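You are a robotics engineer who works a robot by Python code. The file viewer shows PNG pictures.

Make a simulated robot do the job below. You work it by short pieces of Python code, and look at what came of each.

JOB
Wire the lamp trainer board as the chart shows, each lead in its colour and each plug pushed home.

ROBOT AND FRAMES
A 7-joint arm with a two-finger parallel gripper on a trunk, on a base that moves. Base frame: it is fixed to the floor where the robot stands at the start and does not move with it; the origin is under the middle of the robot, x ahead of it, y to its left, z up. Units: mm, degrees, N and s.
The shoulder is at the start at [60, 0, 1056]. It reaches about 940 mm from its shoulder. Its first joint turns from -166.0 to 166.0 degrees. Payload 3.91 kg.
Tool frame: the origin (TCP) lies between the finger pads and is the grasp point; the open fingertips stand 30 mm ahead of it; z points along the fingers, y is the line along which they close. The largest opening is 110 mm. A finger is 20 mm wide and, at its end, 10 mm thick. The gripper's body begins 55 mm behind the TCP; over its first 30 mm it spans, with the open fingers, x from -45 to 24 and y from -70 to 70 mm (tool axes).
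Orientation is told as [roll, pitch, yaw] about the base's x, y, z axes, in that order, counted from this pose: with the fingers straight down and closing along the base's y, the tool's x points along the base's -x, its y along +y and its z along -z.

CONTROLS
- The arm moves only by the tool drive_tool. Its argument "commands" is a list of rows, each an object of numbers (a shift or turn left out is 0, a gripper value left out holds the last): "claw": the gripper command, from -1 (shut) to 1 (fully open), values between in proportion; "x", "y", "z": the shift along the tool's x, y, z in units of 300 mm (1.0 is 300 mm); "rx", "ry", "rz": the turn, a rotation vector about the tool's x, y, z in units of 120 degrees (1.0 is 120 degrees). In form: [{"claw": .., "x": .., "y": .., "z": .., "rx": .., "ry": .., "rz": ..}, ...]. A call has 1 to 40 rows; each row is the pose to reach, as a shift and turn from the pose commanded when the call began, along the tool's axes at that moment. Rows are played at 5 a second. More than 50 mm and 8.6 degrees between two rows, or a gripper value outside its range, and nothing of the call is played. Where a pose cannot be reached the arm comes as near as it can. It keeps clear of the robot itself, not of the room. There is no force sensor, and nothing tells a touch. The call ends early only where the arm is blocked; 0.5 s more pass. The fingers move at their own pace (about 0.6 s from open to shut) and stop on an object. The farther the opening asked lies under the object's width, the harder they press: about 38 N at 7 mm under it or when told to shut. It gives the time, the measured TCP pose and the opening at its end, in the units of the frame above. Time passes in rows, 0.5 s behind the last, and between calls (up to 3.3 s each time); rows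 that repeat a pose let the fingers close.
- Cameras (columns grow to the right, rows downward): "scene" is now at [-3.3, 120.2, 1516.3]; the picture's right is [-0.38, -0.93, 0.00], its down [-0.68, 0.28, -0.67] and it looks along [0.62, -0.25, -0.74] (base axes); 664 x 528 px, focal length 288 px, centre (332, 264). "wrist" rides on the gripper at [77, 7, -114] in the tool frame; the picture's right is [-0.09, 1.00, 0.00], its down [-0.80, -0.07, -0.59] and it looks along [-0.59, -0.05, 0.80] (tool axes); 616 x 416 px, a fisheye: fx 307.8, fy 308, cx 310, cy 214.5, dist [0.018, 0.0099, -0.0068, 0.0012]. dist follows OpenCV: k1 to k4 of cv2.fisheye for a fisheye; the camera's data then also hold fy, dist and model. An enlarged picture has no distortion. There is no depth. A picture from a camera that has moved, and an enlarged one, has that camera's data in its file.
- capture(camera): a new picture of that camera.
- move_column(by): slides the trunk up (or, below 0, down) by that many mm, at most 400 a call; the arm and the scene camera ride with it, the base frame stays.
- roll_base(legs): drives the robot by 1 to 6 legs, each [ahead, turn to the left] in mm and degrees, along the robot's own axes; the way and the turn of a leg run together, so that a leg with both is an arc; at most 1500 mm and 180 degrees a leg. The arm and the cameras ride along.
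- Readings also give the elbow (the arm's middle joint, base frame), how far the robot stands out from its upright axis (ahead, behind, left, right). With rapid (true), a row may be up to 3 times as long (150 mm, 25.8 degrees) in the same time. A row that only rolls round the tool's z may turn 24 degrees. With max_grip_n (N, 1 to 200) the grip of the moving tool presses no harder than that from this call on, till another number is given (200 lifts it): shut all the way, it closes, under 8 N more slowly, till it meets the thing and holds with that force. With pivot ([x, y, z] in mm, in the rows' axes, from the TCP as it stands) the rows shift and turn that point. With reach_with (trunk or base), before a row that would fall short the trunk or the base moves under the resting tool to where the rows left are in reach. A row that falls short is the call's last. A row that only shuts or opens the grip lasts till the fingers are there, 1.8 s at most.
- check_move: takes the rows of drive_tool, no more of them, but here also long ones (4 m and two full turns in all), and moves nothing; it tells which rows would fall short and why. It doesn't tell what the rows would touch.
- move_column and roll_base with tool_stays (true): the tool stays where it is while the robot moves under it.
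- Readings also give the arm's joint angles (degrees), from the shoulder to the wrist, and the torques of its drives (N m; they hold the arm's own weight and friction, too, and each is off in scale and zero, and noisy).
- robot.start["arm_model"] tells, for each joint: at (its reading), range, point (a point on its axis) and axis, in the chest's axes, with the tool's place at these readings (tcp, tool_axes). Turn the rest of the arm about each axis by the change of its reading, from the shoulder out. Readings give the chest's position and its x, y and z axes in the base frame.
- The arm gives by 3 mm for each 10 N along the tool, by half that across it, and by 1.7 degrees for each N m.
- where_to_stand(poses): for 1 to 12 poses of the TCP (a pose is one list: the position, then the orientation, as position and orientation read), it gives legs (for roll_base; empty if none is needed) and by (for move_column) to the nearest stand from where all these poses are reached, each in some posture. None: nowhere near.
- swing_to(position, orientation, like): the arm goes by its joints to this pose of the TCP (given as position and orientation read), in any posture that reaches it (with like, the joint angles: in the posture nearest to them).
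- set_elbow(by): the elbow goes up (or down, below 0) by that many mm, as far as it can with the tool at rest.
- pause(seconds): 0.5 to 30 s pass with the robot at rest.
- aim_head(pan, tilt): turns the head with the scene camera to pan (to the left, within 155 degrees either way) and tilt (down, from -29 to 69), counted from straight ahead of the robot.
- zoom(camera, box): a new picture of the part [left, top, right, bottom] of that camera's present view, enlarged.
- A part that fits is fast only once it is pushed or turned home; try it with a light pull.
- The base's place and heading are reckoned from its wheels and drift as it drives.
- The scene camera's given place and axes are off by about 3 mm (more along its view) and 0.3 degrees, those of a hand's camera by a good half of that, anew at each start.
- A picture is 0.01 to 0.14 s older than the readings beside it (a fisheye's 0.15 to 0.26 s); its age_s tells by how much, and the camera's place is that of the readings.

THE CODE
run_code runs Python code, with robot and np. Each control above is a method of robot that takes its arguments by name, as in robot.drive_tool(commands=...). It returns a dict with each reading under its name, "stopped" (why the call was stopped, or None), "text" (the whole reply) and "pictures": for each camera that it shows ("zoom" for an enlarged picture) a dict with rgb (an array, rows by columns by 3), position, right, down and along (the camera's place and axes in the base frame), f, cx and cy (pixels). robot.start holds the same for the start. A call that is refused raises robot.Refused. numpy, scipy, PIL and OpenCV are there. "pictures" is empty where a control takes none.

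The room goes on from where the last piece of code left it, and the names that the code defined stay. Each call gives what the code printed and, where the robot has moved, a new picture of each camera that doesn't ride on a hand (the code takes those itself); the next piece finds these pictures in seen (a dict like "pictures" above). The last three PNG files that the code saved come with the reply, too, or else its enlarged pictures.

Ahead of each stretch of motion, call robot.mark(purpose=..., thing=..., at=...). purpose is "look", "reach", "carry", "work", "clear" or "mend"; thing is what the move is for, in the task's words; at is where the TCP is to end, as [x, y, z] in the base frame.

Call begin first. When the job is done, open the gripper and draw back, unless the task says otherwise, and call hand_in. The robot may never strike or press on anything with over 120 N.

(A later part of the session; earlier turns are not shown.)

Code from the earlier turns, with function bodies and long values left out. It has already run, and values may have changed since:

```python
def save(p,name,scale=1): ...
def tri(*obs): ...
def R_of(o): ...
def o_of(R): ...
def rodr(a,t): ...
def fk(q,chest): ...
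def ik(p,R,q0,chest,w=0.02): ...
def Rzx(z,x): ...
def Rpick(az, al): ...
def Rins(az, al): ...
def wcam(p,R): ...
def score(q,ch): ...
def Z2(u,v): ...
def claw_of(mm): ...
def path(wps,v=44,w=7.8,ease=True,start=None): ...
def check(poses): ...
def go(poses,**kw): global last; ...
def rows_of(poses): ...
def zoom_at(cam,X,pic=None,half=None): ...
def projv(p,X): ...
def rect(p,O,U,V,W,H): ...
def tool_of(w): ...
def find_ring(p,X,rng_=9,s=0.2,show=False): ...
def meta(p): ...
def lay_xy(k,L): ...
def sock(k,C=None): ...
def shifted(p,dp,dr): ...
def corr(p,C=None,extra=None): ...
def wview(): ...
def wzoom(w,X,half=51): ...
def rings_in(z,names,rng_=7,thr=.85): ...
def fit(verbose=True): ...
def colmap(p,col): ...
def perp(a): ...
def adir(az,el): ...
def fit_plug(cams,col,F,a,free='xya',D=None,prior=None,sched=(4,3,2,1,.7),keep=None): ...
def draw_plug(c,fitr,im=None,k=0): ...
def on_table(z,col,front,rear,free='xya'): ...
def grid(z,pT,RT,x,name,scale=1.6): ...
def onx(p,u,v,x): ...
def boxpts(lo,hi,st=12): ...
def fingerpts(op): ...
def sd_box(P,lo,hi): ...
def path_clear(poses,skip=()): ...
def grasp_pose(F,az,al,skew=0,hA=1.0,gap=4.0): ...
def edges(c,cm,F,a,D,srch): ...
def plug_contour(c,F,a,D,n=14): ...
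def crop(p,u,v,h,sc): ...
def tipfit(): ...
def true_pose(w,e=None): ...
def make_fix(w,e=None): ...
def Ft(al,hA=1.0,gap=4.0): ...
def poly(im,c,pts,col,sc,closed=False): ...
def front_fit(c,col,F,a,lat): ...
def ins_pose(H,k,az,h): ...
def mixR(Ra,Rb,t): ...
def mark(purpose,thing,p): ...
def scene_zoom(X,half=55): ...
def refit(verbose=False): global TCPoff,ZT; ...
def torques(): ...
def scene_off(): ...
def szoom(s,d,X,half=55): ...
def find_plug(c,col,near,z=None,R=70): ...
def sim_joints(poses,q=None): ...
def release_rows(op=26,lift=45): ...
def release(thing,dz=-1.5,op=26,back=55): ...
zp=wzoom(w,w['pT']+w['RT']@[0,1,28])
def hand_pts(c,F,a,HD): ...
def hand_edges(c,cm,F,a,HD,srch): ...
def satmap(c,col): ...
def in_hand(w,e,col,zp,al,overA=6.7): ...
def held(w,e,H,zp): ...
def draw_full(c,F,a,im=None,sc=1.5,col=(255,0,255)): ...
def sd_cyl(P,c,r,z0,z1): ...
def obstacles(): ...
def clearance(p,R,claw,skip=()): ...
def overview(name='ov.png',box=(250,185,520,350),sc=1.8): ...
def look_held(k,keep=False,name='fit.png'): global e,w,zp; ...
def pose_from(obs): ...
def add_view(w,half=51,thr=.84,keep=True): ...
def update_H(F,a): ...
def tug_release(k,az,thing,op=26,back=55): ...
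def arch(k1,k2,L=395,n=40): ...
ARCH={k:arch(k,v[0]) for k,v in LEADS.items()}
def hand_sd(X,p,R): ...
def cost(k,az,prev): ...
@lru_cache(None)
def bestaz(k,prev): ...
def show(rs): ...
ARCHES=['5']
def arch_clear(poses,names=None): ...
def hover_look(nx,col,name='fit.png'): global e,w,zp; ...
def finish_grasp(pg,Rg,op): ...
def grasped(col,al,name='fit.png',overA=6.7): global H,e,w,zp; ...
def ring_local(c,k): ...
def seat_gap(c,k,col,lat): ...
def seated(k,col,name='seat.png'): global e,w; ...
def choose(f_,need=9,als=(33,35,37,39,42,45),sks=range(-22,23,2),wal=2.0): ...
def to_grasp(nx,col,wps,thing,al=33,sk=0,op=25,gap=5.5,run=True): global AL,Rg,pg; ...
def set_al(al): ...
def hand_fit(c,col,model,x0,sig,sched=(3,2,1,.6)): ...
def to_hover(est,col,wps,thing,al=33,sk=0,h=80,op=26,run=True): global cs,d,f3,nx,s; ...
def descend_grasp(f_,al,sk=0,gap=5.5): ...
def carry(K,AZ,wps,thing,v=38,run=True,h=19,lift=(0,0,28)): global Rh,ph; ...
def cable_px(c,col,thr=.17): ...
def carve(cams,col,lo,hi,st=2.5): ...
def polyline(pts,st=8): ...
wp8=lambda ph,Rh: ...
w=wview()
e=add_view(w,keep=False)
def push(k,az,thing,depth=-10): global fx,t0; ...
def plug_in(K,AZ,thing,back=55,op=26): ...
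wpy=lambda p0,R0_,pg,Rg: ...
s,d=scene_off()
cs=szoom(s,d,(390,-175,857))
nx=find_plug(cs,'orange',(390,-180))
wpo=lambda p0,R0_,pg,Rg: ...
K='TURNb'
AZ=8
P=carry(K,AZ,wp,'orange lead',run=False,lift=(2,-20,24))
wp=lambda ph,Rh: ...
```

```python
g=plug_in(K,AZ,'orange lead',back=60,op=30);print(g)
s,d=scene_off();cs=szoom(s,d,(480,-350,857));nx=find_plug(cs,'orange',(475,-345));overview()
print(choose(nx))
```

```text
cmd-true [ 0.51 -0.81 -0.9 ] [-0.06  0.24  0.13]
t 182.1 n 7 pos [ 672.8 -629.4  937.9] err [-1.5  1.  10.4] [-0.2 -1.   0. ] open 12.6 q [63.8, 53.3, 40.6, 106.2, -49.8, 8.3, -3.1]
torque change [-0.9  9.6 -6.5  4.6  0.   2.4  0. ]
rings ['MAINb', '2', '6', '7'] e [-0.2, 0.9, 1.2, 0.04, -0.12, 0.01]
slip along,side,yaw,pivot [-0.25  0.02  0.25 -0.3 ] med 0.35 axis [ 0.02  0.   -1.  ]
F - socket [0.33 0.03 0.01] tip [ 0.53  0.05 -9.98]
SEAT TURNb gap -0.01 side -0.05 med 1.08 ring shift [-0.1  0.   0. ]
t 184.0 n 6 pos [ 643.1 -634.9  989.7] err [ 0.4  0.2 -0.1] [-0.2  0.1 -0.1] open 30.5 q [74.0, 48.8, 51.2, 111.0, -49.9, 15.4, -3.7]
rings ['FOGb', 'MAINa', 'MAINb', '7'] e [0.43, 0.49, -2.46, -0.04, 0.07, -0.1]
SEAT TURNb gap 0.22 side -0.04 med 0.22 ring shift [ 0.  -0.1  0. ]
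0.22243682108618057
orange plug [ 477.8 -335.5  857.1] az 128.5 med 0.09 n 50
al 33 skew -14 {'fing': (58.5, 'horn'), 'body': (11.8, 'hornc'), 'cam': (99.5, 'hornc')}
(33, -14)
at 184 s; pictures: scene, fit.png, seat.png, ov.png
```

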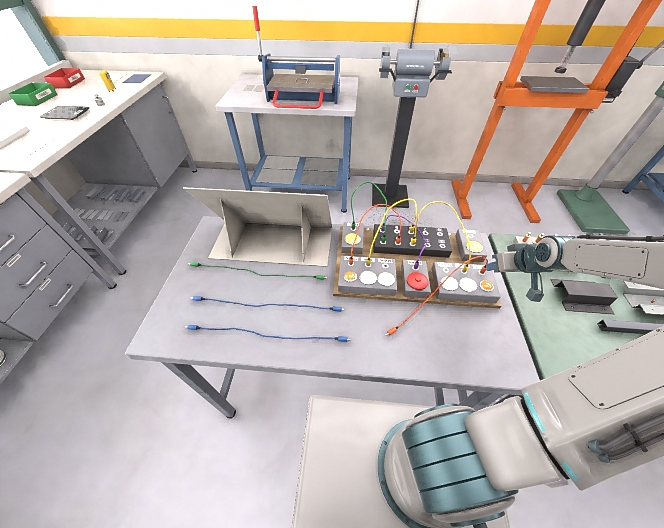

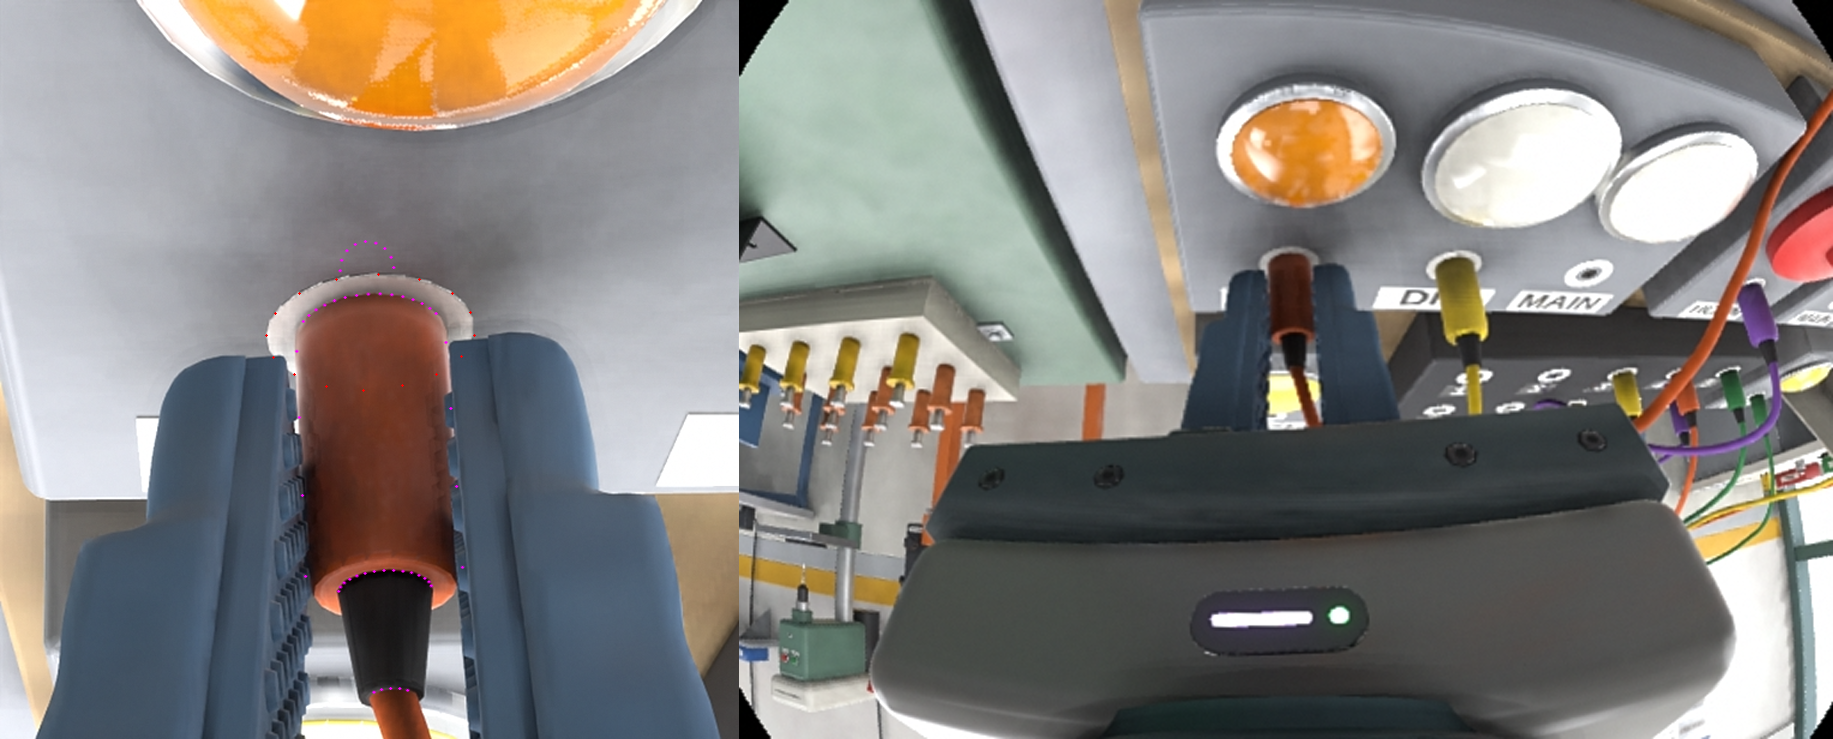

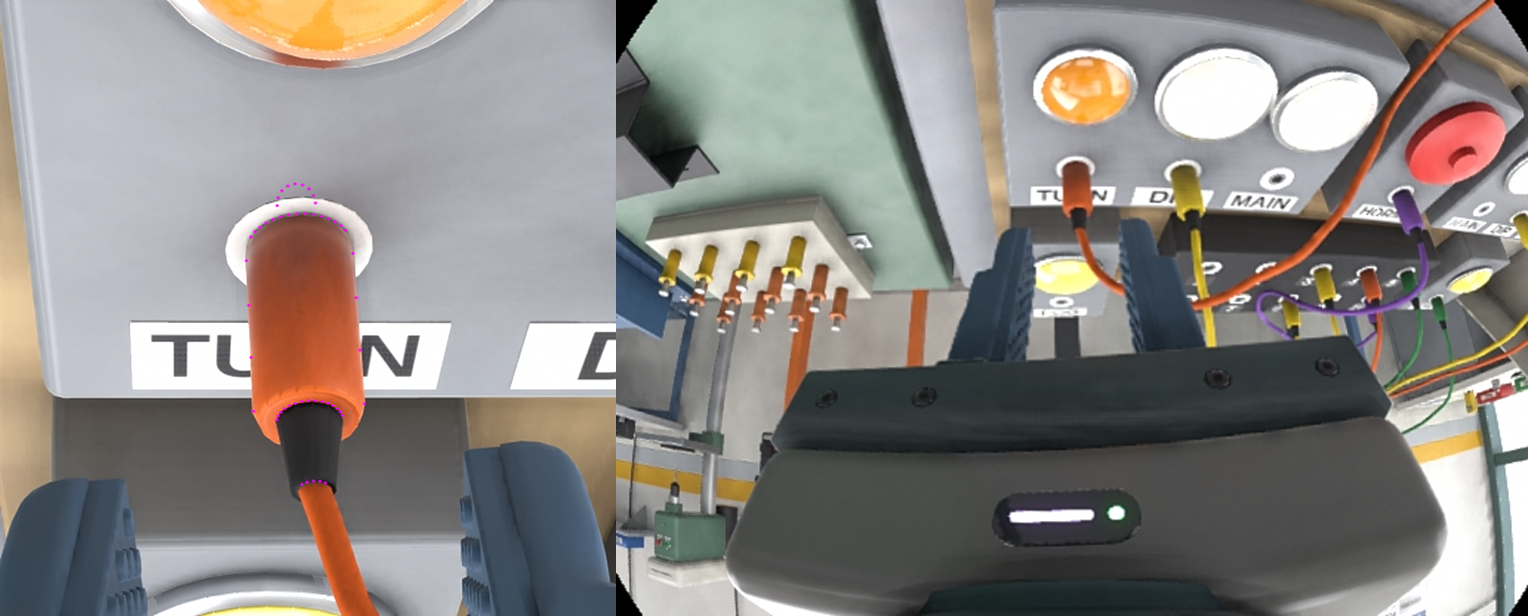

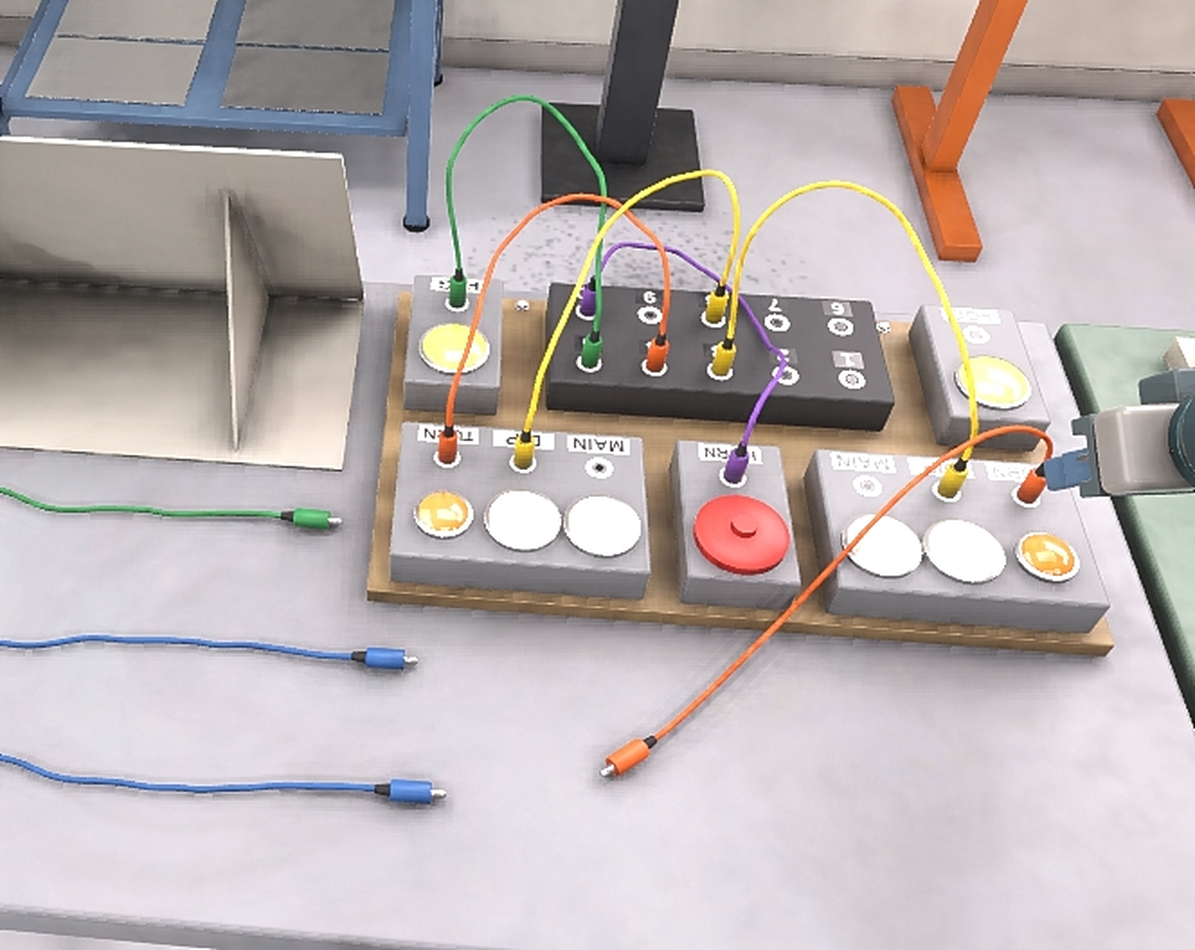

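```python
nxo=nx
cs=szoom(s,d,(546,-185,857));nx=find_plug(cs,'blue',(546,-185));save(draw_full(cs,nx['F'],nx['a'],sc=1.1),'zs.png')
wpb=lambda p0,R0_,pg,Rg:[((585,-590,1035),.08),((545,-420,1035),.45),((542,-250,1000),.88),(pg+[-1,-6,70],1.0)]
P=to_grasp(nx,'blue',wpb,'blue lead',al=33,sk=0,op=28,run=False)
print(robot.start['arm_model'])
```

```text
blue plug [ 544.7 -197.   857.1] az -89.4 med 0.16 n 48
at grasp {'fing': (23.2, 'board'), 'body': (58.0, 'hlR'), 'cam': (131.0, 'hlR')}
23 {'fing': (26.0, 'table', 18), 'body': (41.9, 'table', 18), 'cam': (152.8, 'hlR', 18)} {'5': (195, 11), '4': (95, 13), '10': (140, 8), '8': (108, 12), '3': (55, 0)}
every row is in reach
[[ 76.5  45.4  53.3 114.5 -49.4  16.6  -4.4   0. ]
 [ 66.4  26.6  54.  129.3 -55.   25.8   2.5   0. ]
 [ 38.6  28.2  53.3 128.4 -60.1  52.5   9.9   0. ]
 [ 12.   42.1  48.9 117.8 -61.2  80.1   6.    0. ]
 [-13.3  62.2  42.9  96.8 -62.3 101.   -2.8   0. ]
 [-17.7  72.7  39.1  89.8 -66.3  99.2  -2.2   0. ]]
{'at': [0.81, -15.75, -35.51, 111.64, -9.18, 81.41, -33.91], 'range': [[-164.0, 164.0], [-84.0, 118.0], [-147.0, 147.0], [2.0, 147.0], [-164.0, 164.0], [-115.0, 115.0], [-172.0, 172.0]], 'point': [[60.0, 0.0, -159.9], [60.0, 0.0, 0.1], [29.1, 0.4, 109.8], [-13.8, -20.9, 374.1], [79.3, -90.8, 394.3], [274.6, -222.1, 358.7], [274.6, -222.1, 288.7]], 'axis': [[0.0, 0.0, -1.0], [0.0142, 0.9999, 0.0], [-0.2714, 0.0038, 0.9625], [0.5706, 0.806, 0.1577], [0.8206, -0.5516, -0.1495], [0.5579, 0.8299, 0.0], [-0.0001, 0.0, -1.0]], 'slides': [False, False, False, False, False, False, False], 'tcp': [274.6, -222.1, 153.7], 'tool_axes': [[-1.0, 0.0001, 0.0001], [0.0001, 1.0, 0.0], [-0.0001, 0.0, -1.0]]}
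at 184 s; pictures: scene, zs.png
```

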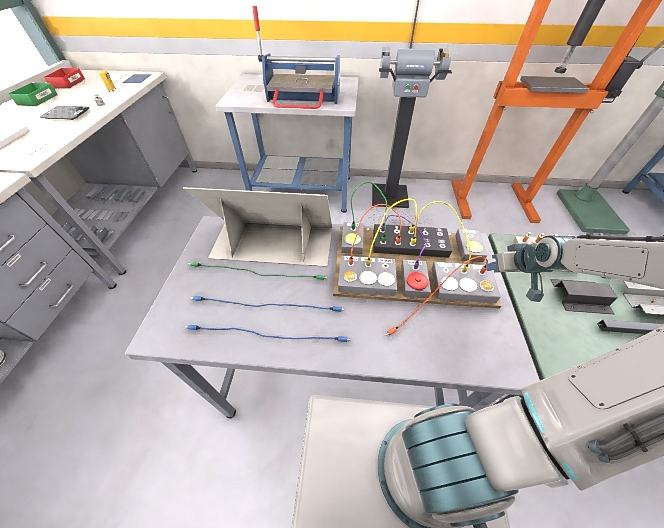

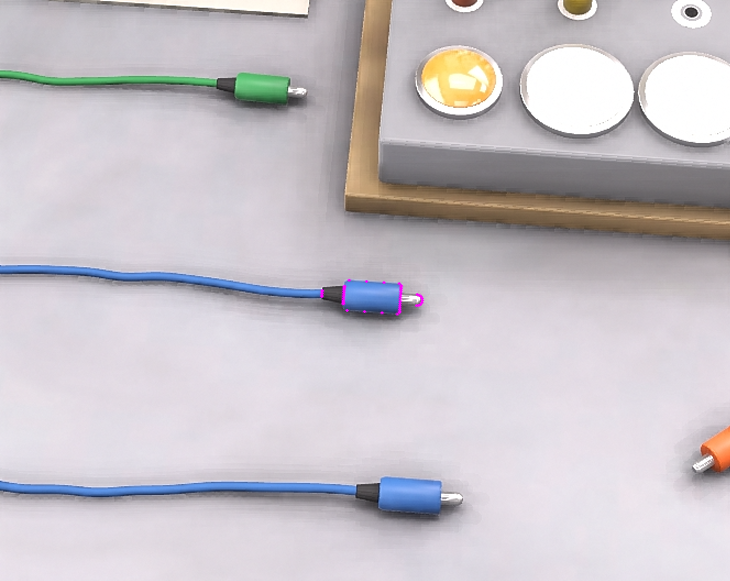

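```python
nx['F'][0]+=0.5
P=to_grasp(nx,'blue',wpb,'blue lead',al=33,sk=0,op=28,run=True)
K='MAINa';AZ=5
wp=lambda ph,Rh:[((543,-285,945),.35),((595,-350,988),.78),(ph+[-20,-4,32],1.0)]
P=carry(K,AZ,wp,'blue lead',run=False,lift=(0,-12,28))
```

```text
at grasp {'fing': (22.7, 'board'), 'body': (58.0, 'hlR'), 'cam': (130.8, 'hlR')}
23 {'fing': (26.0, 'table', 18), 'body': (41.9, 'table', 18), 'cam': (152.6, 'hlR', 18)} {'5': (195, 11), '4': (95, 13), '10': (140, 8), '8': (108, 12), '3': (55, 0)}
every row is in reach
t 189.1 n 23 pos [ 542.6 -160.1  874.6] err [-2.2  0.8  3. ] [-0.4 -0.  -0.2] open 12.3 q [-20.6, 71.2, 34.7, 89.4, -63.3, 96.4, -3.6]
rings ['MAINa', '1', '2'] e [-0.43, -0.08, 0.29, 0.0, 0.0, -0.09]
in hand [ 5.15 -0.   41.54] al 31.69 gap 7.26 A over table 0.68 yaw,tilt [-0.38  1.05] med 0.21
torques [-0.84, -18.6, 3.01, -2.53, -0.28, -1.01, 0.28]
seat {'fing': (13.4, 'lens-161,95'), 'body': (53.0, 'hornk'), 'cam': (94.8, 'lens-161,95')}
19 {'fing': (23.2, 'lens-161,95', 16), 'body': (49.2, 'hlR', 2), 'cam': (109.6, 'lens-161,95', 16)} {'5': (99, 17), '4': (58, 17), '10': (73, 16), '8': (33, 17), '3': (122, 17)}
every row is in reach
[[ -19.1   68.4   35.3   92.1  -62.9   96.3   -4.     0. ]
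 [  -1.    51.6   38.7  112.7  -62.7   74.9   14.3    0. ]
 [  16.3   37.6   40.8  125.1  -65.2   50.5   28.8    0. ]
 [  26.3   30.2   37.7  128.5  -72.2   26.    47.8    0. ]
 [  31.6   41.4   43.4  123.8 -115.2   24.3  101.6    0. ]]
at 189 s; pictures: scene, fit.png
```

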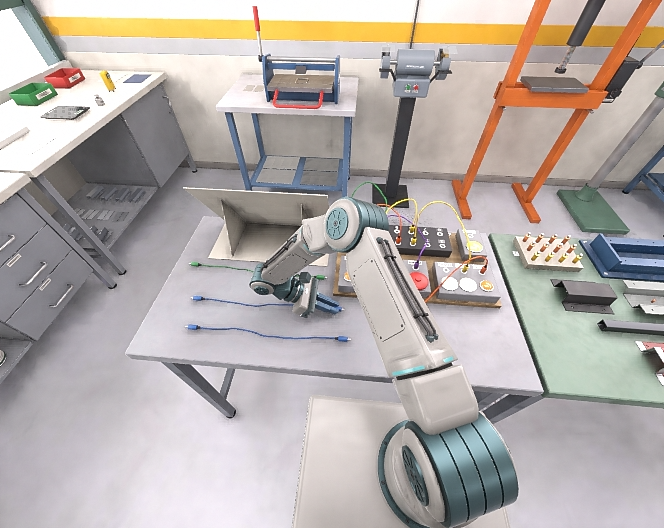

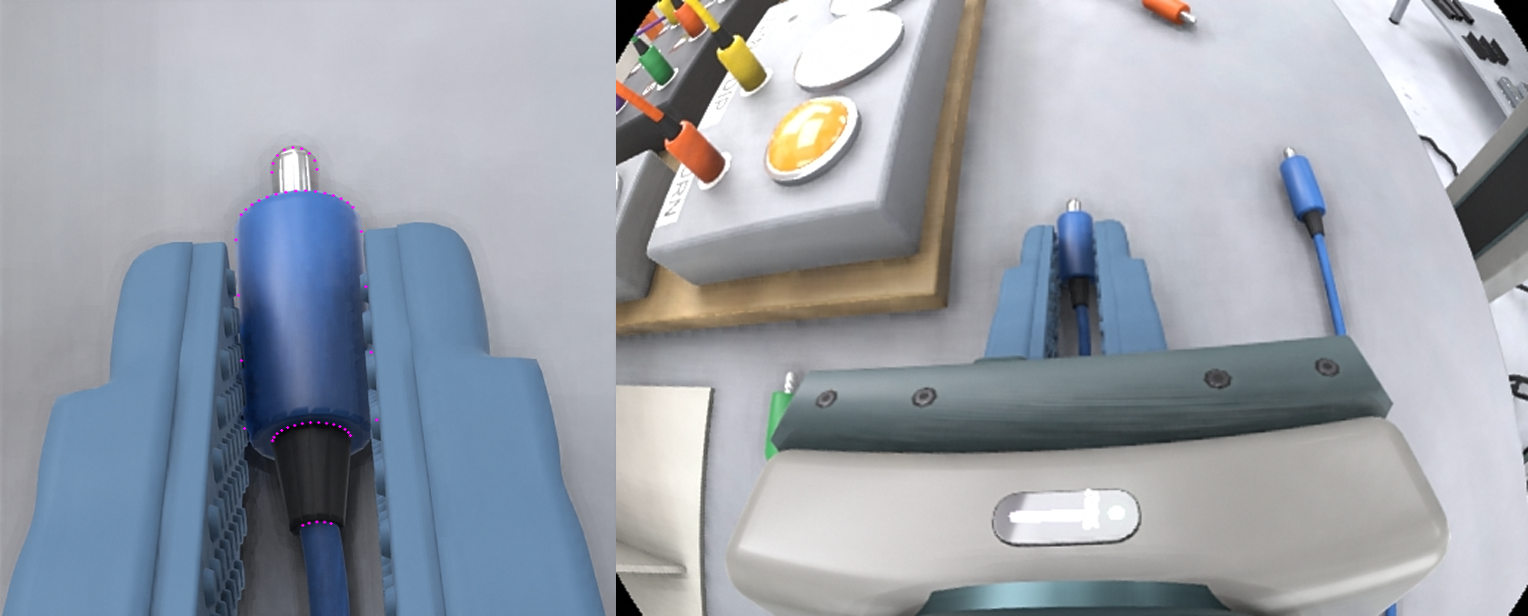

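```python
wp=lambda ph,Rh:[((528,-285,945),.35),((585,-348,988),.78),(ph+[-20,-4,32],1.0)]
F,a=carry(K,AZ,wp,'blue lead',run=True,lift=(-2,-12,28))
```

```text
seat {'fing': (13.4, 'lens-161,95'), 'body': (53.0, 'hornk'), 'cam': (94.8, 'lens-161,95')}
19 {'fing': (23.2, 'lens-161,95', 16), 'body': (49.5, 'hlR', 1), 'cam': (109.6, 'lens-161,95', 16)} {'5': (99, 17), '4': (58, 17), '10': (73, 16), '8': (33, 17), '3': (122, 17)}
every row is in reach
t 193.2 n 19 pos [ 674.8 -331.6  958.8] err [ 0.7 -2.9  1.6] [-0.1  0.2  0. ] open 12.3 q [27.9, 41.9, 38.8, 122.3, -118.1, 22.2, 104.9]
rings ['FOGb', 'MAINa', 'MAINb', '1', '2'] e [-0.39, 1.53, -0.13, -0.13, -0.0, -0.19]
slip along,side,yaw,pivot [-0.09 -0.08 -0.21  0.16] med 0.35 axis [-0. -0. -1.]
F - socket [ 1.03 -0.46 21.25] tip [ 0.99 -0.51 11.25]
at 193 s; pictures: scene, fit.png, ov.png
```

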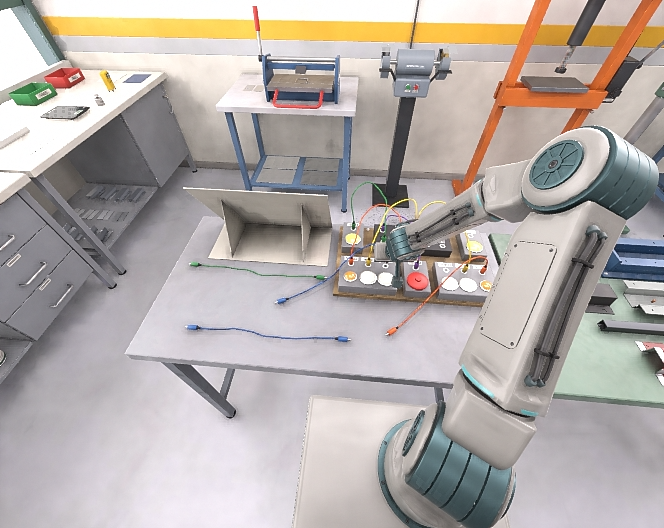

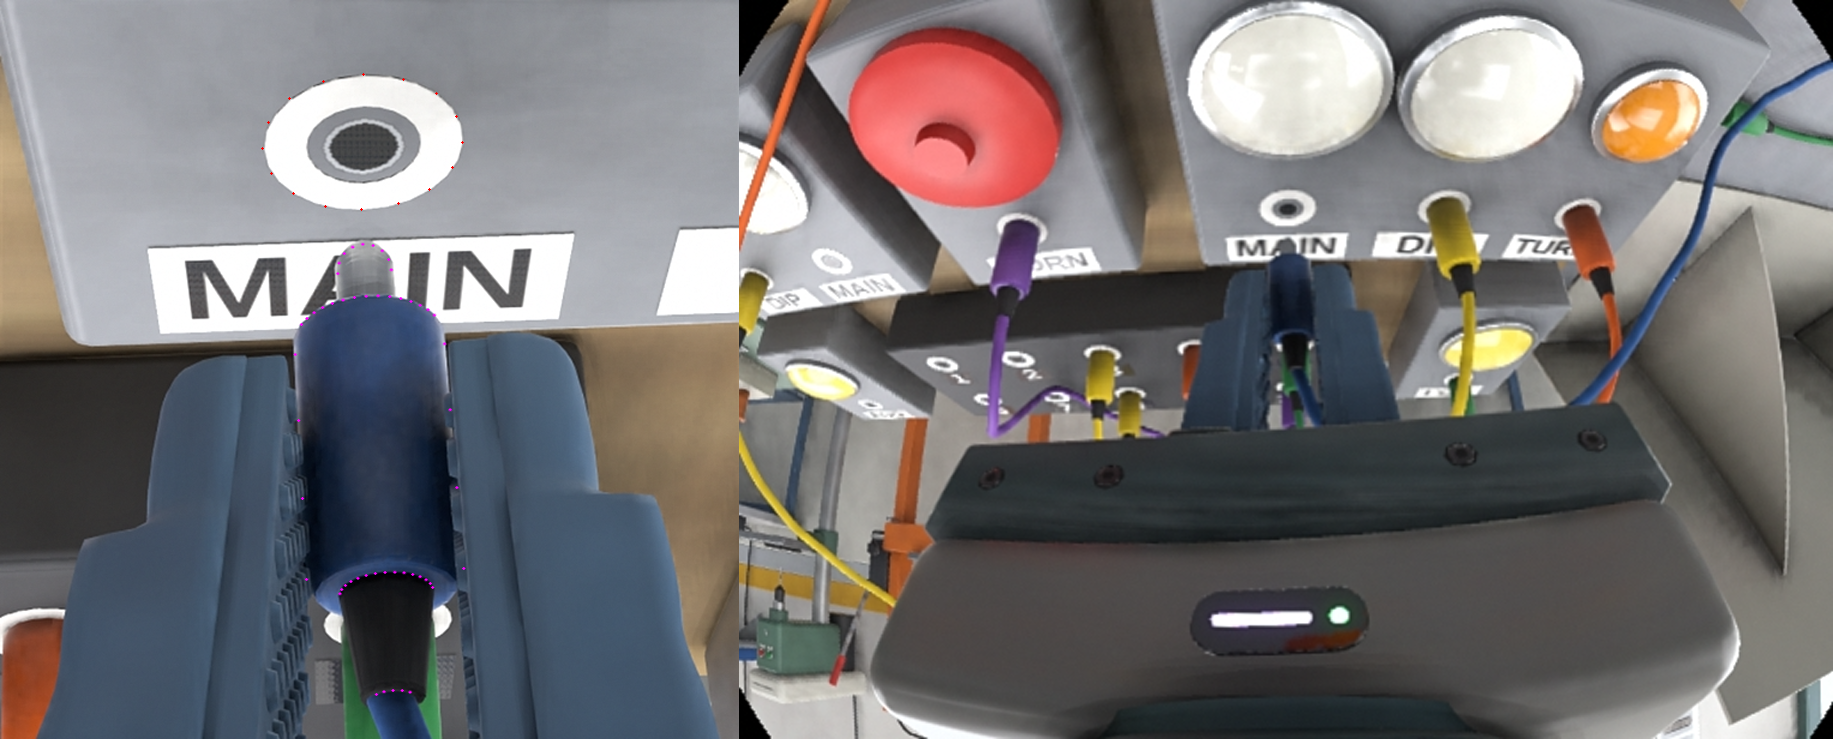

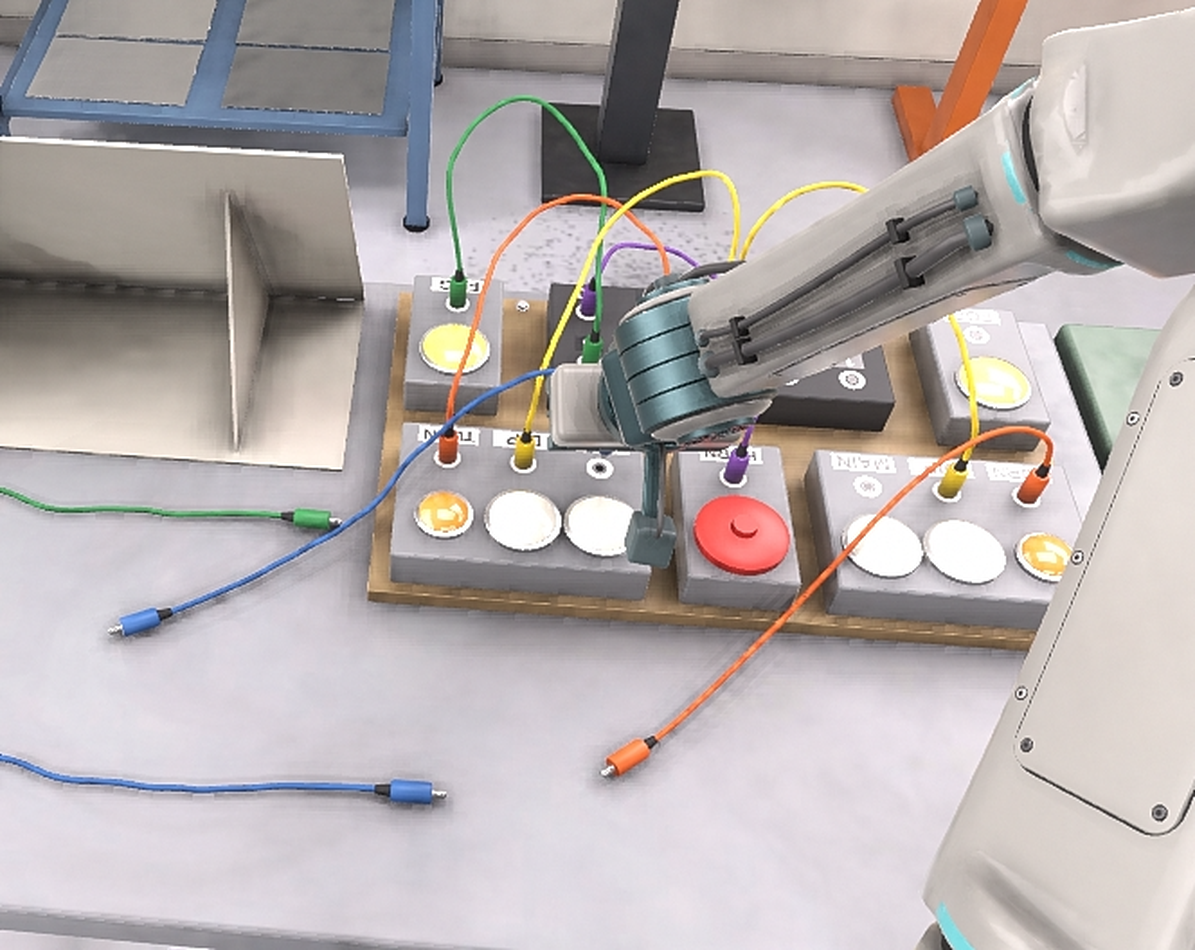

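```python
g=plug_in(K,AZ,'blue lead',back=60,op=28);print(g)
s,d=scene_off();cs=szoom(s,d,(555,0,857));nx=find_plug(cs,'blue',(552,10));overview()
print(choose(nx))
```

```text
cmd-true [-1.11  0.26 -2.19] [ 0.05 -0.09  0.11]
t 194.7 n 7 pos [ 672.2 -329.6  937. ] err [-0.7 -1.2 11.2] [-0.2 -1.4  0. ] open 12.3 q [30.6, 47.5, 42.2, 123.1, -127.7, 28.2, 110.9]
torque change [-0.1  9.4 -3.5  6.8  1.2 -1.2  0.1]
rings ['FOGb', 'MAINb', '1', '2'] e [-0.19, 0.11, -0.39, 0.06, 0.41, -0.05]
slip along,side,yaw,pivot [-0.35 -0.02 -0.17 -0.54] med 0.29 axis [ 0.03 -0.   -1.  ]
F - socket [-0.18 -0.28  0.35] tip [ 0.12 -0.31 -9.65]
SEAT MAINa gap -0.0 side 0.17 med 1.14 ring shift [-0.3 -0.3  0. ]
t 196.7 n 6 pos [ 639.8 -330.7  988.3] err [-1.5  1.1  0.1] [-0.1  0.2  0. ] open 28.5 q [32.0, 35.3, 42.8, 129.0, -117.2, 21.5, 106.5]
rings ['FOGb', '1', 'MAINb', '6'] e [1.38, 0.26, -1.55, 0.04, -0.17, 0.05]
SEAT MAINa gap 0.17 side -0.01 med 0.66 ring shift [ 0.  -0.3  0. ]
0.1728376168346136
blue plug [589.9  19.4 857.1] az 117.4 med 0.16 n 50
al 33 skew 0 {'fing': (69.9, 'chart'), 'body': (23.2, 'plugTURNa'), 'cam': (99.6, 'chart')}
(33, 0)
at 198 s; pictures: scene, fit.png, seat.png, ov.png
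```

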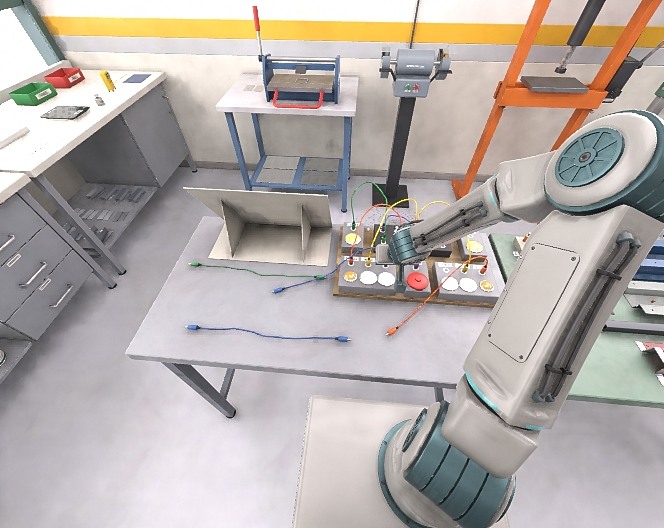

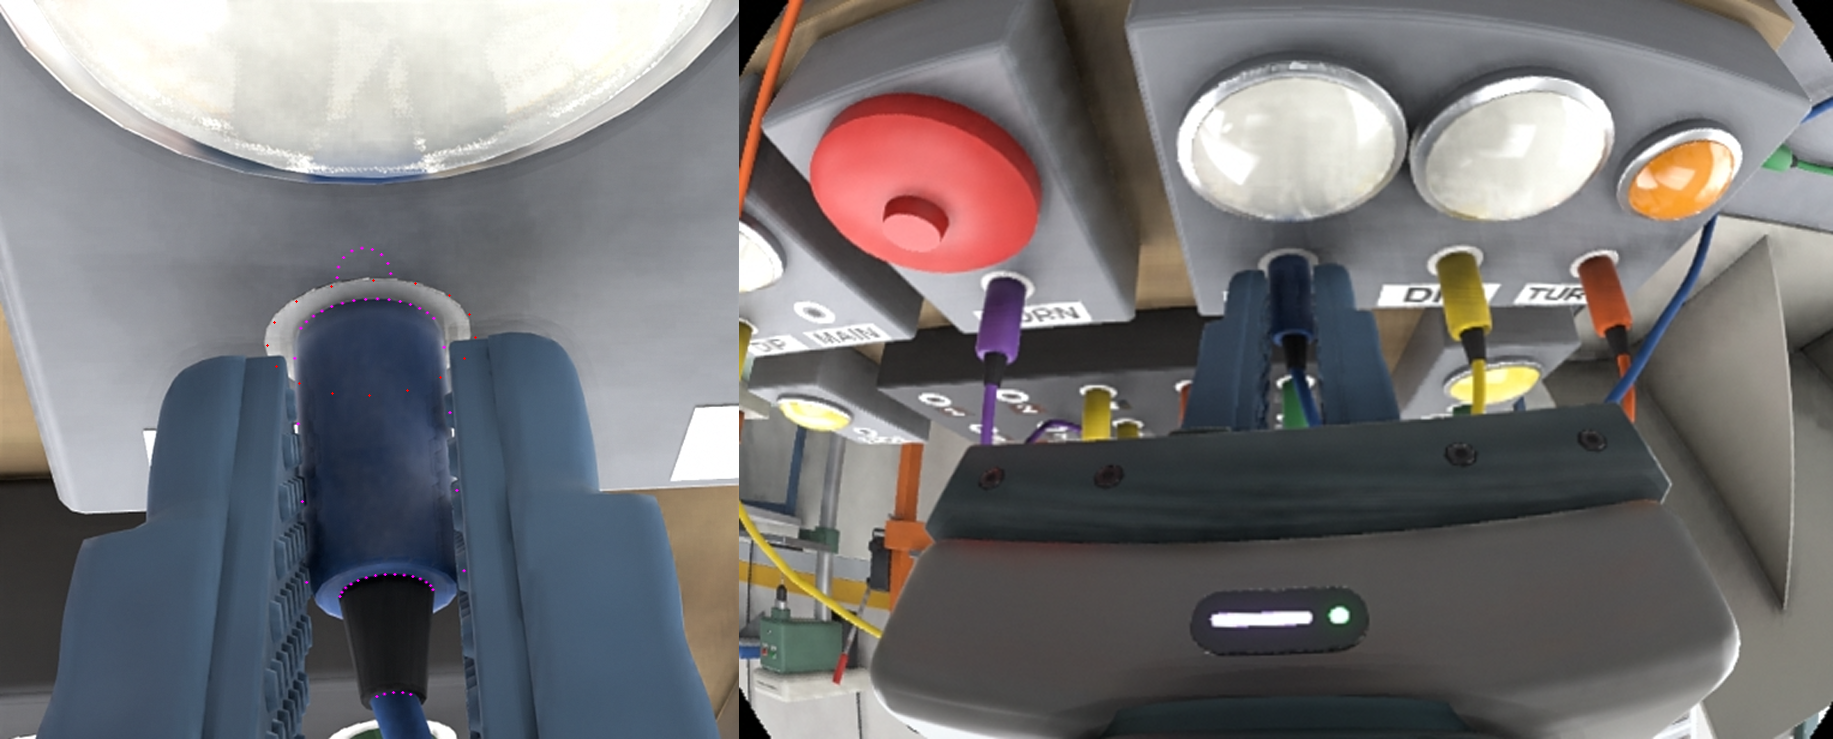

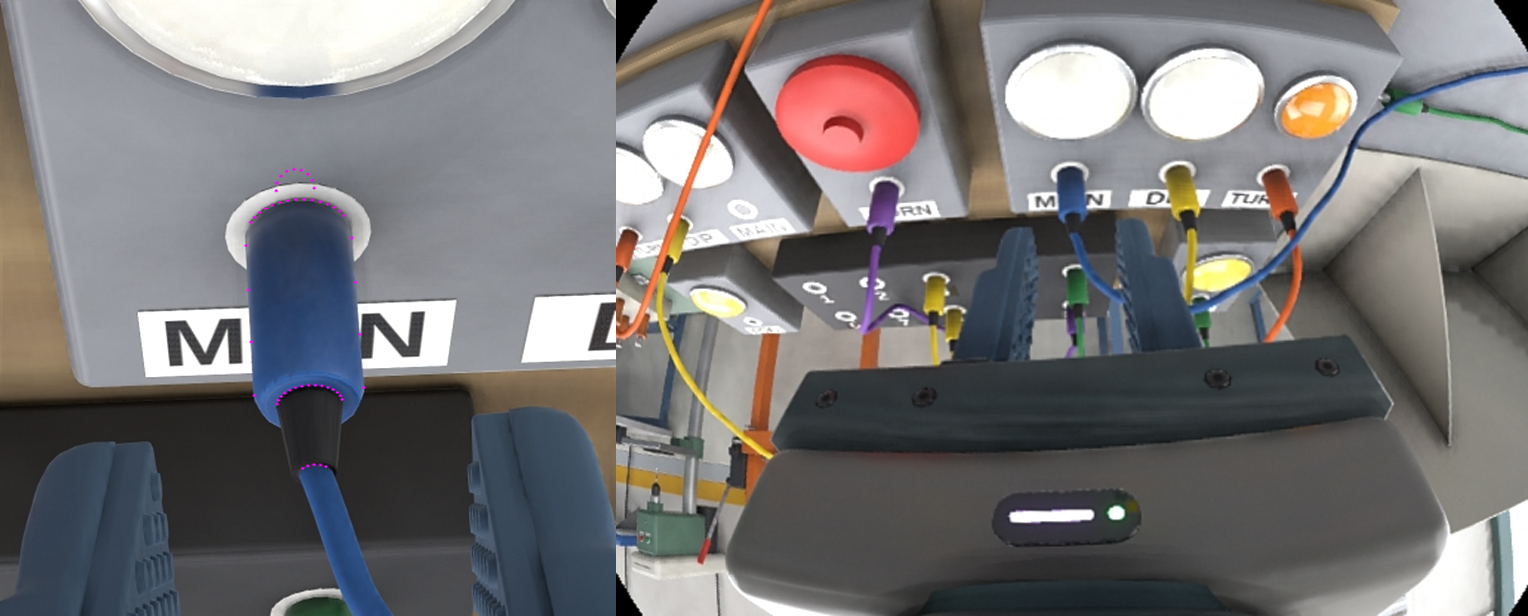

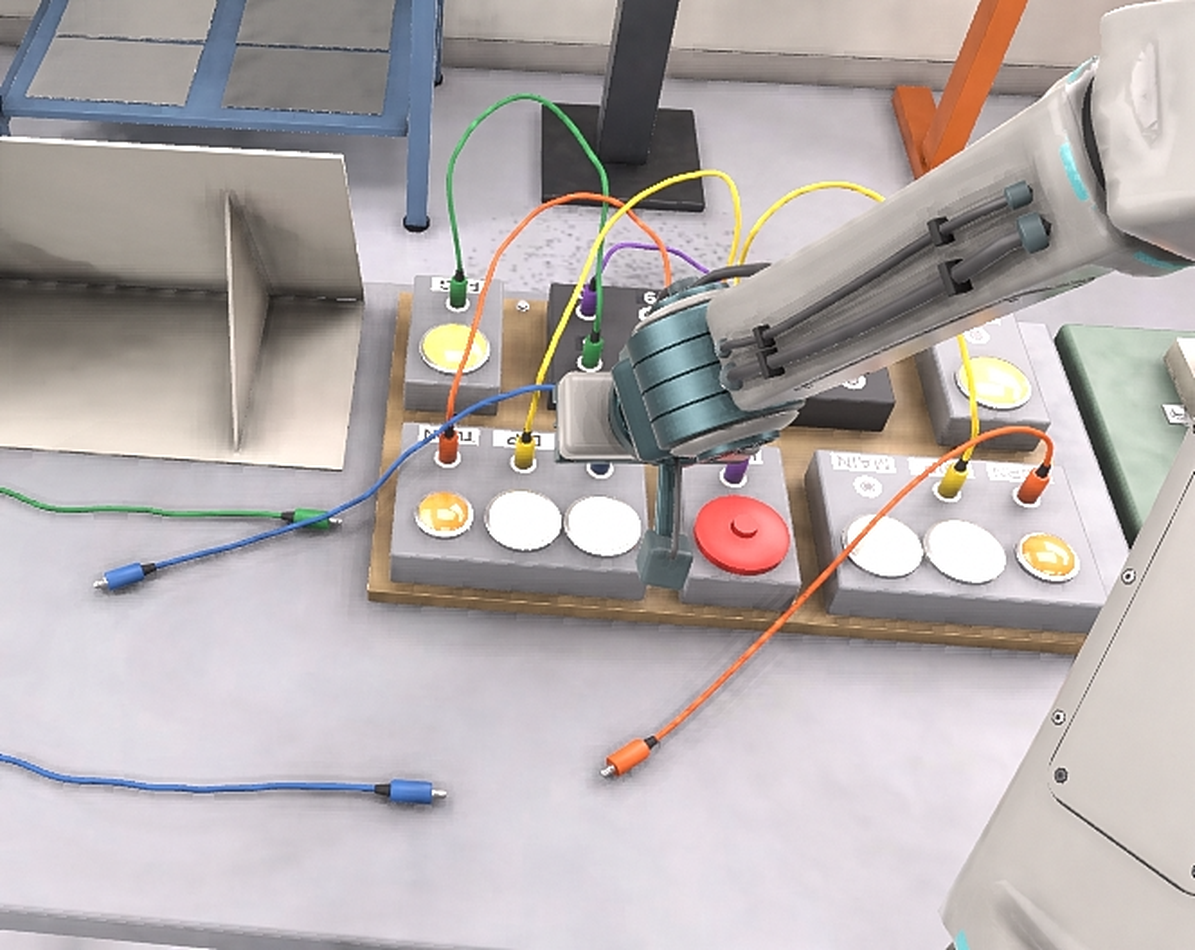

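```python
s,d=scene_off();cs=szoom(s,d,(590,0,857));nx=find_plug(cs,'blue',(590,15));save(draw_full(cs,nx['F'],nx['a'],sc=1.2),'zs.png')
for sk in (0,-10,-15,-20,-25):
    pg,Rg=grasp_pose(nx['F'],nx['az'],33,sk,hA=0,gap=5);print(sk,clearance(pg,Rg,claw_of(32),('table',)),arch_clear([(pg,Rg,0),(pg+[0,0,80],Rg,0)]))
wpb=lambda p0,R0_,pg,Rg:[((585,-315,1025),.12),((550,-200,1030),.55),((570,-60,995),.95),(pg+[-2,-2,70],1.0)]
P=to_grasp(nx,'blue',wpb,'blue lead',al=33,sk=-20,op=33,run=False)
```

```text
blue plug [589.9  19.4 857.1] az 117.5 med 0.14 n 50
0 {'fing': (67.7, 'chart'), 'body': (22.8, 'plugTURNa'), 'cam': (99.2, 'chart')} {'5': (110, 1), '4': (-6, 0), '10': (172, 0), '8': (45, 0), '3': (217, 0)}
-10 {'fing': (75.3, 'chart'), 'body': (22.9, 'plugTURNa'), 'cam': (111.8, 'chart')} {'5': (131, 1), '4': (-5, 0), '10': (186, 0), '8': (40, 0), '3': (219, 0)}
-15 {'fing': (78.8, 'chartbase'), 'body': (25.6, 'lens-161,205'), 'cam': (118.8, 'chart')} {'5': (143, 1), '4': (2, 0), '10': (185, 0), '8': (43, 0), '3': (223, 0)}
-20 {'fing': (81.4, 'chartbase'), 'body': (25.5, 'lens-161,205'), 'cam': (125.9, 'chart')} {'5': (156, 1), '4': (20, 0), '10': (186, 0), '8': (50, 0), '3': (230, 0)}
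-25 {'fing': (83.4, 'chartbase'), 'body': (27.2, 'hlR'), 'cam': (132.8, 'chart')} {'5': (171, 1), '4': (39, 0), '10': (190, 0), '8': (61, 0), '3': (239, 0)}
at grasp {'fing': (80.9, 'chartbase'), 'body': (25.2, 'lens-161,205'), 'cam': (125.9, 'chart')}
23 {'fing': (26.0, 'table', 18), 'body': (41.9, 'table', 18), 'cam': (123.7, 'chart', 16)} {'5': (151, 0), '4': (19, 21), '10': (96, 0), '8': (49, 21), '3': (166, 0)}
every row is in reach
[[  31.6   30.7   42.   131.  -108.5   17.4  103.7    0. ]
 [  47.3   36.    67.1  130.   -55.8   29.    78.3    0. ]
 [  43.    47.    71.   123.5  -37.6   34.3   87.7    0. ]
 [  35.3   59.3   69.5  117.   -25.3   29.    99.3    0. ]
 [  23.5   76.7   65.8  104.5  -18.9   19.9  105.     0. ]
 [  21.3   86.9   62.1   98.9  -21.9   18.2  100.2    0. ]]
at 198 s; pictures: scene, zs.png
```

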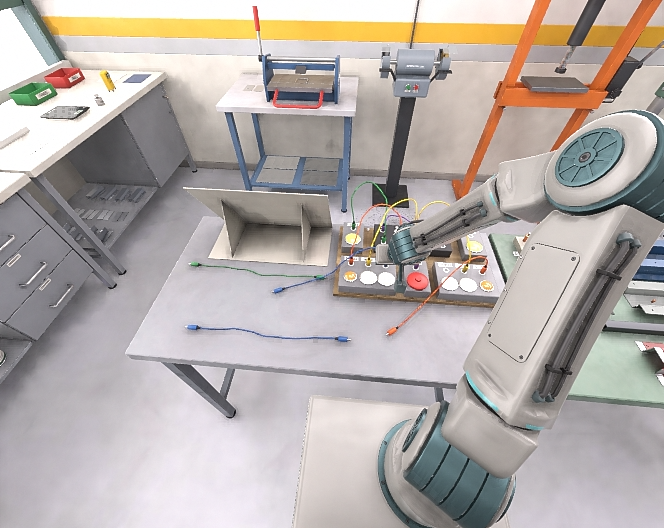

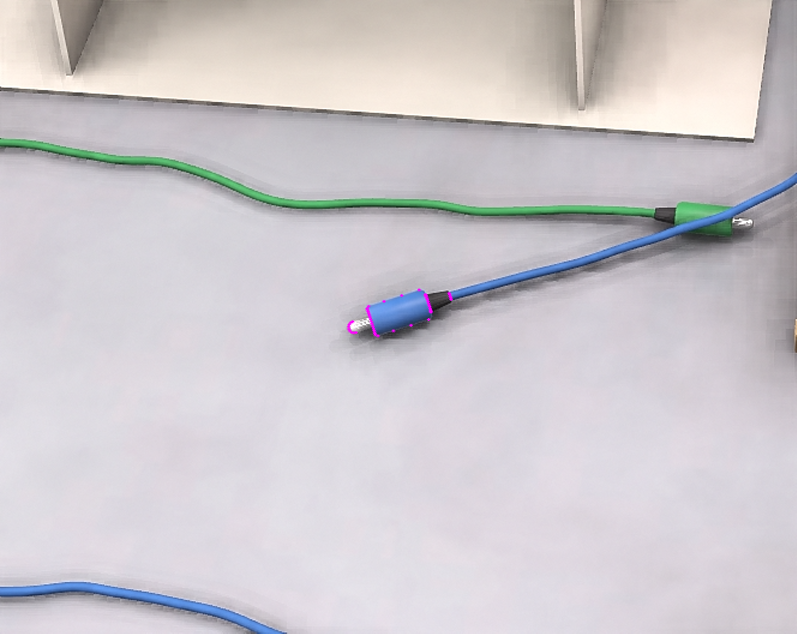

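```python
P=to_grasp(nx,'blue',wpb,'blue lead',al=33,sk=-20,op=33,gap=4.0,run=True)
```

```text
at grasp {'fing': (81.1, 'chartbase'), 'body': (26.2, 'lens-161,205'), 'cam': (125.8, 'chart')}
23 {'fing': (26.0, 'table', 18), 'body': (41.9, 'table', 18), 'cam': (123.9, 'chart', 16)} {'5': (151, 0), '4': (19, 21), '10': (96, 0), '8': (50, 21), '3': (166, 0)}
every row is in reach
t 203.0 n 23 pos [599.  -14.2 873.9] err [-0.9 -1.   2.3] [0.2 0.  0.2] open 12.4 q [19.9, 84.6, 59.6, 99.0, -10.8, 17.4, 90.9]
rings [] e [0.0, 0.0, 0.0, 0.0, 0.0, 0.0]
in hand [ 3.1  -0.51 38.29] al 36.38 gap 2.59 A over table 0.31 yaw,tilt [-1.21 -3.5 ] med 0.41
torques [-1.36, -17.83, 4.69, -0.95, -0.34, -0.29, 0.2]
at 203 s; pictures: scene, fit.png
```

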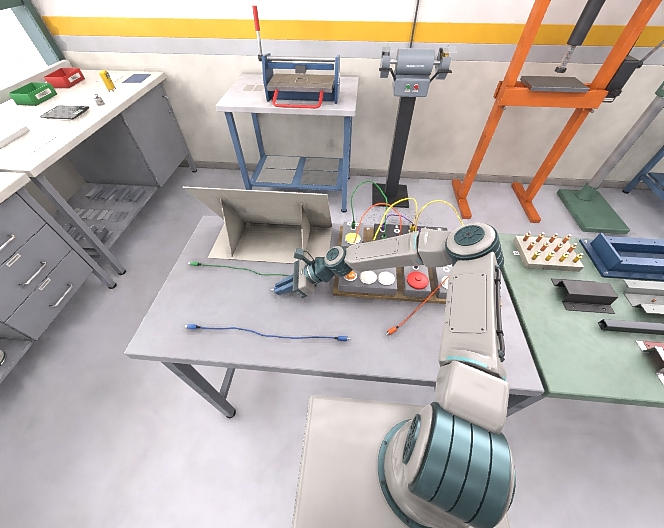

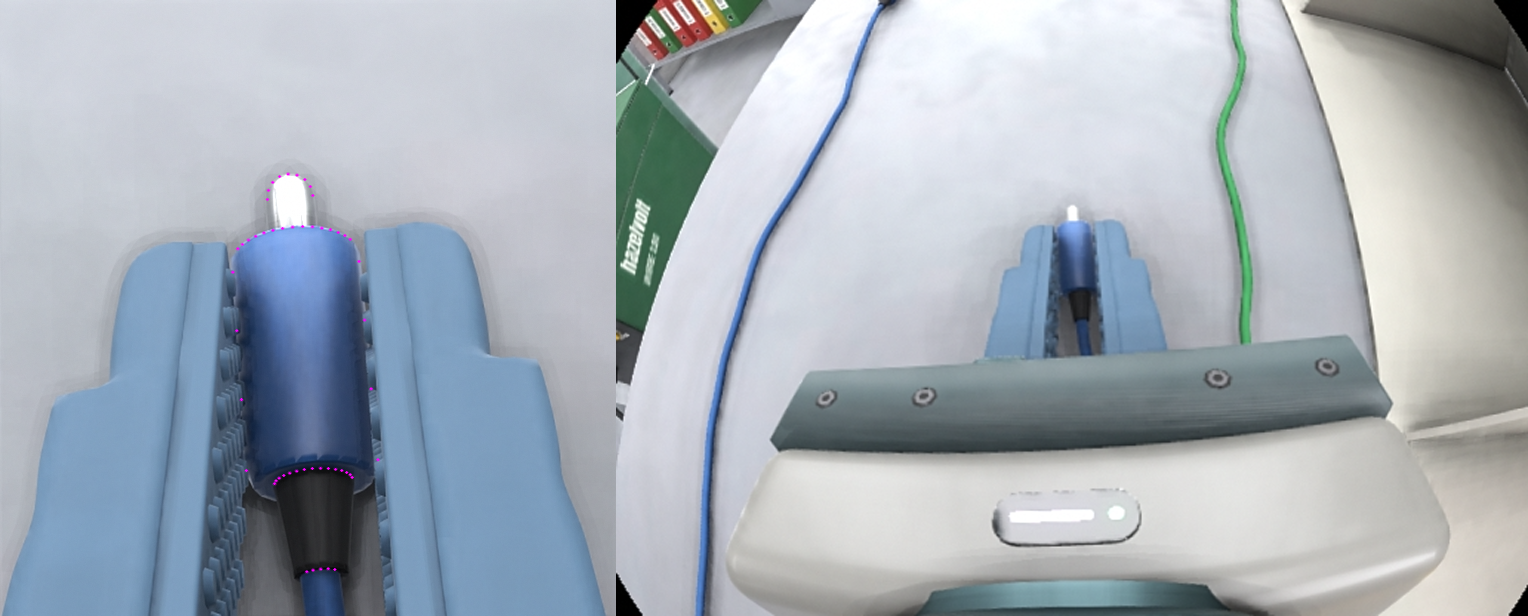

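```python
z6=wzoom(w,w['pT']+w['RT']@[0,1,28],half=51)
for zp_ in (zp,z6):
  for oa in (4.5,5.5,6.5,7.5,8.5,9.5):
    Hx,c,F,a=in_hand(w,e,'blue',zp_,33,oa)
c=corr(z6,extra=e);save(z6,'z1.png',2)
```

```text
in hand [ 2.3  -0.61 40.74] al 39.54 gap 3.39 A over table 0.31 yaw,tilt [-1.14 -6.69] med 0.59
in hand [ 2.7  -0.56 39.51] al 37.94 gap 3.02 A over table 0.31 yaw,tilt [-1.19 -5.07] med 0.48
in hand [ 3.1  -0.51 38.29] al 36.38 gap 2.59 A over table 0.31 yaw,tilt [-1.21 -3.5 ] med 0.41
in hand [ 3.5  -0.47 37.07] al 34.8 gap 2.11 A over table 0.31 yaw,tilt [-1.33 -1.92] med 0.2
in hand [ 3.91 -0.43 35.86] al 33.37 gap 1.56 A over table 0.31 yaw,tilt [-1.37 -0.49] med 0.35
in hand [ 4.33 -0.38 34.67] al 32.14 gap 0.95 A over table 0.31 yaw,tilt [-1.39  0.75] med 0.36
in hand [ 2.3  -0.62 40.74] al 39.38 gap 3.43 A over table 0.31 yaw,tilt [-1.13 -6.52] med 0.48
in hand [ 2.7  -0.58 39.51] al 37.8 gap 3.06 A over table 0.31 yaw,tilt [-1.18 -4.93] med 0.5
in hand [ 3.11 -0.53 38.3 ] al 36.27 gap 2.62 A over table 0.31 yaw,tilt [-1.19 -3.39] med 0.34
in hand [ 3.51 -0.48 37.08] al 34.72 gap 2.13 A over table 0.31 yaw,tilt [-1.24 -1.83] med 0.22
in hand [ 3.92 -0.45 35.88] al 33.31 gap 1.58 A over table 0.31 yaw,tilt [-1.41 -0.43] med 0.34
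in hand [ 4.34 -0.41 34.69] al 32.13 gap 0.97 A over table 0.31 yaw,tilt [-1.45  0.76] med 0.41
at 203 s; pictures: z1.png
```

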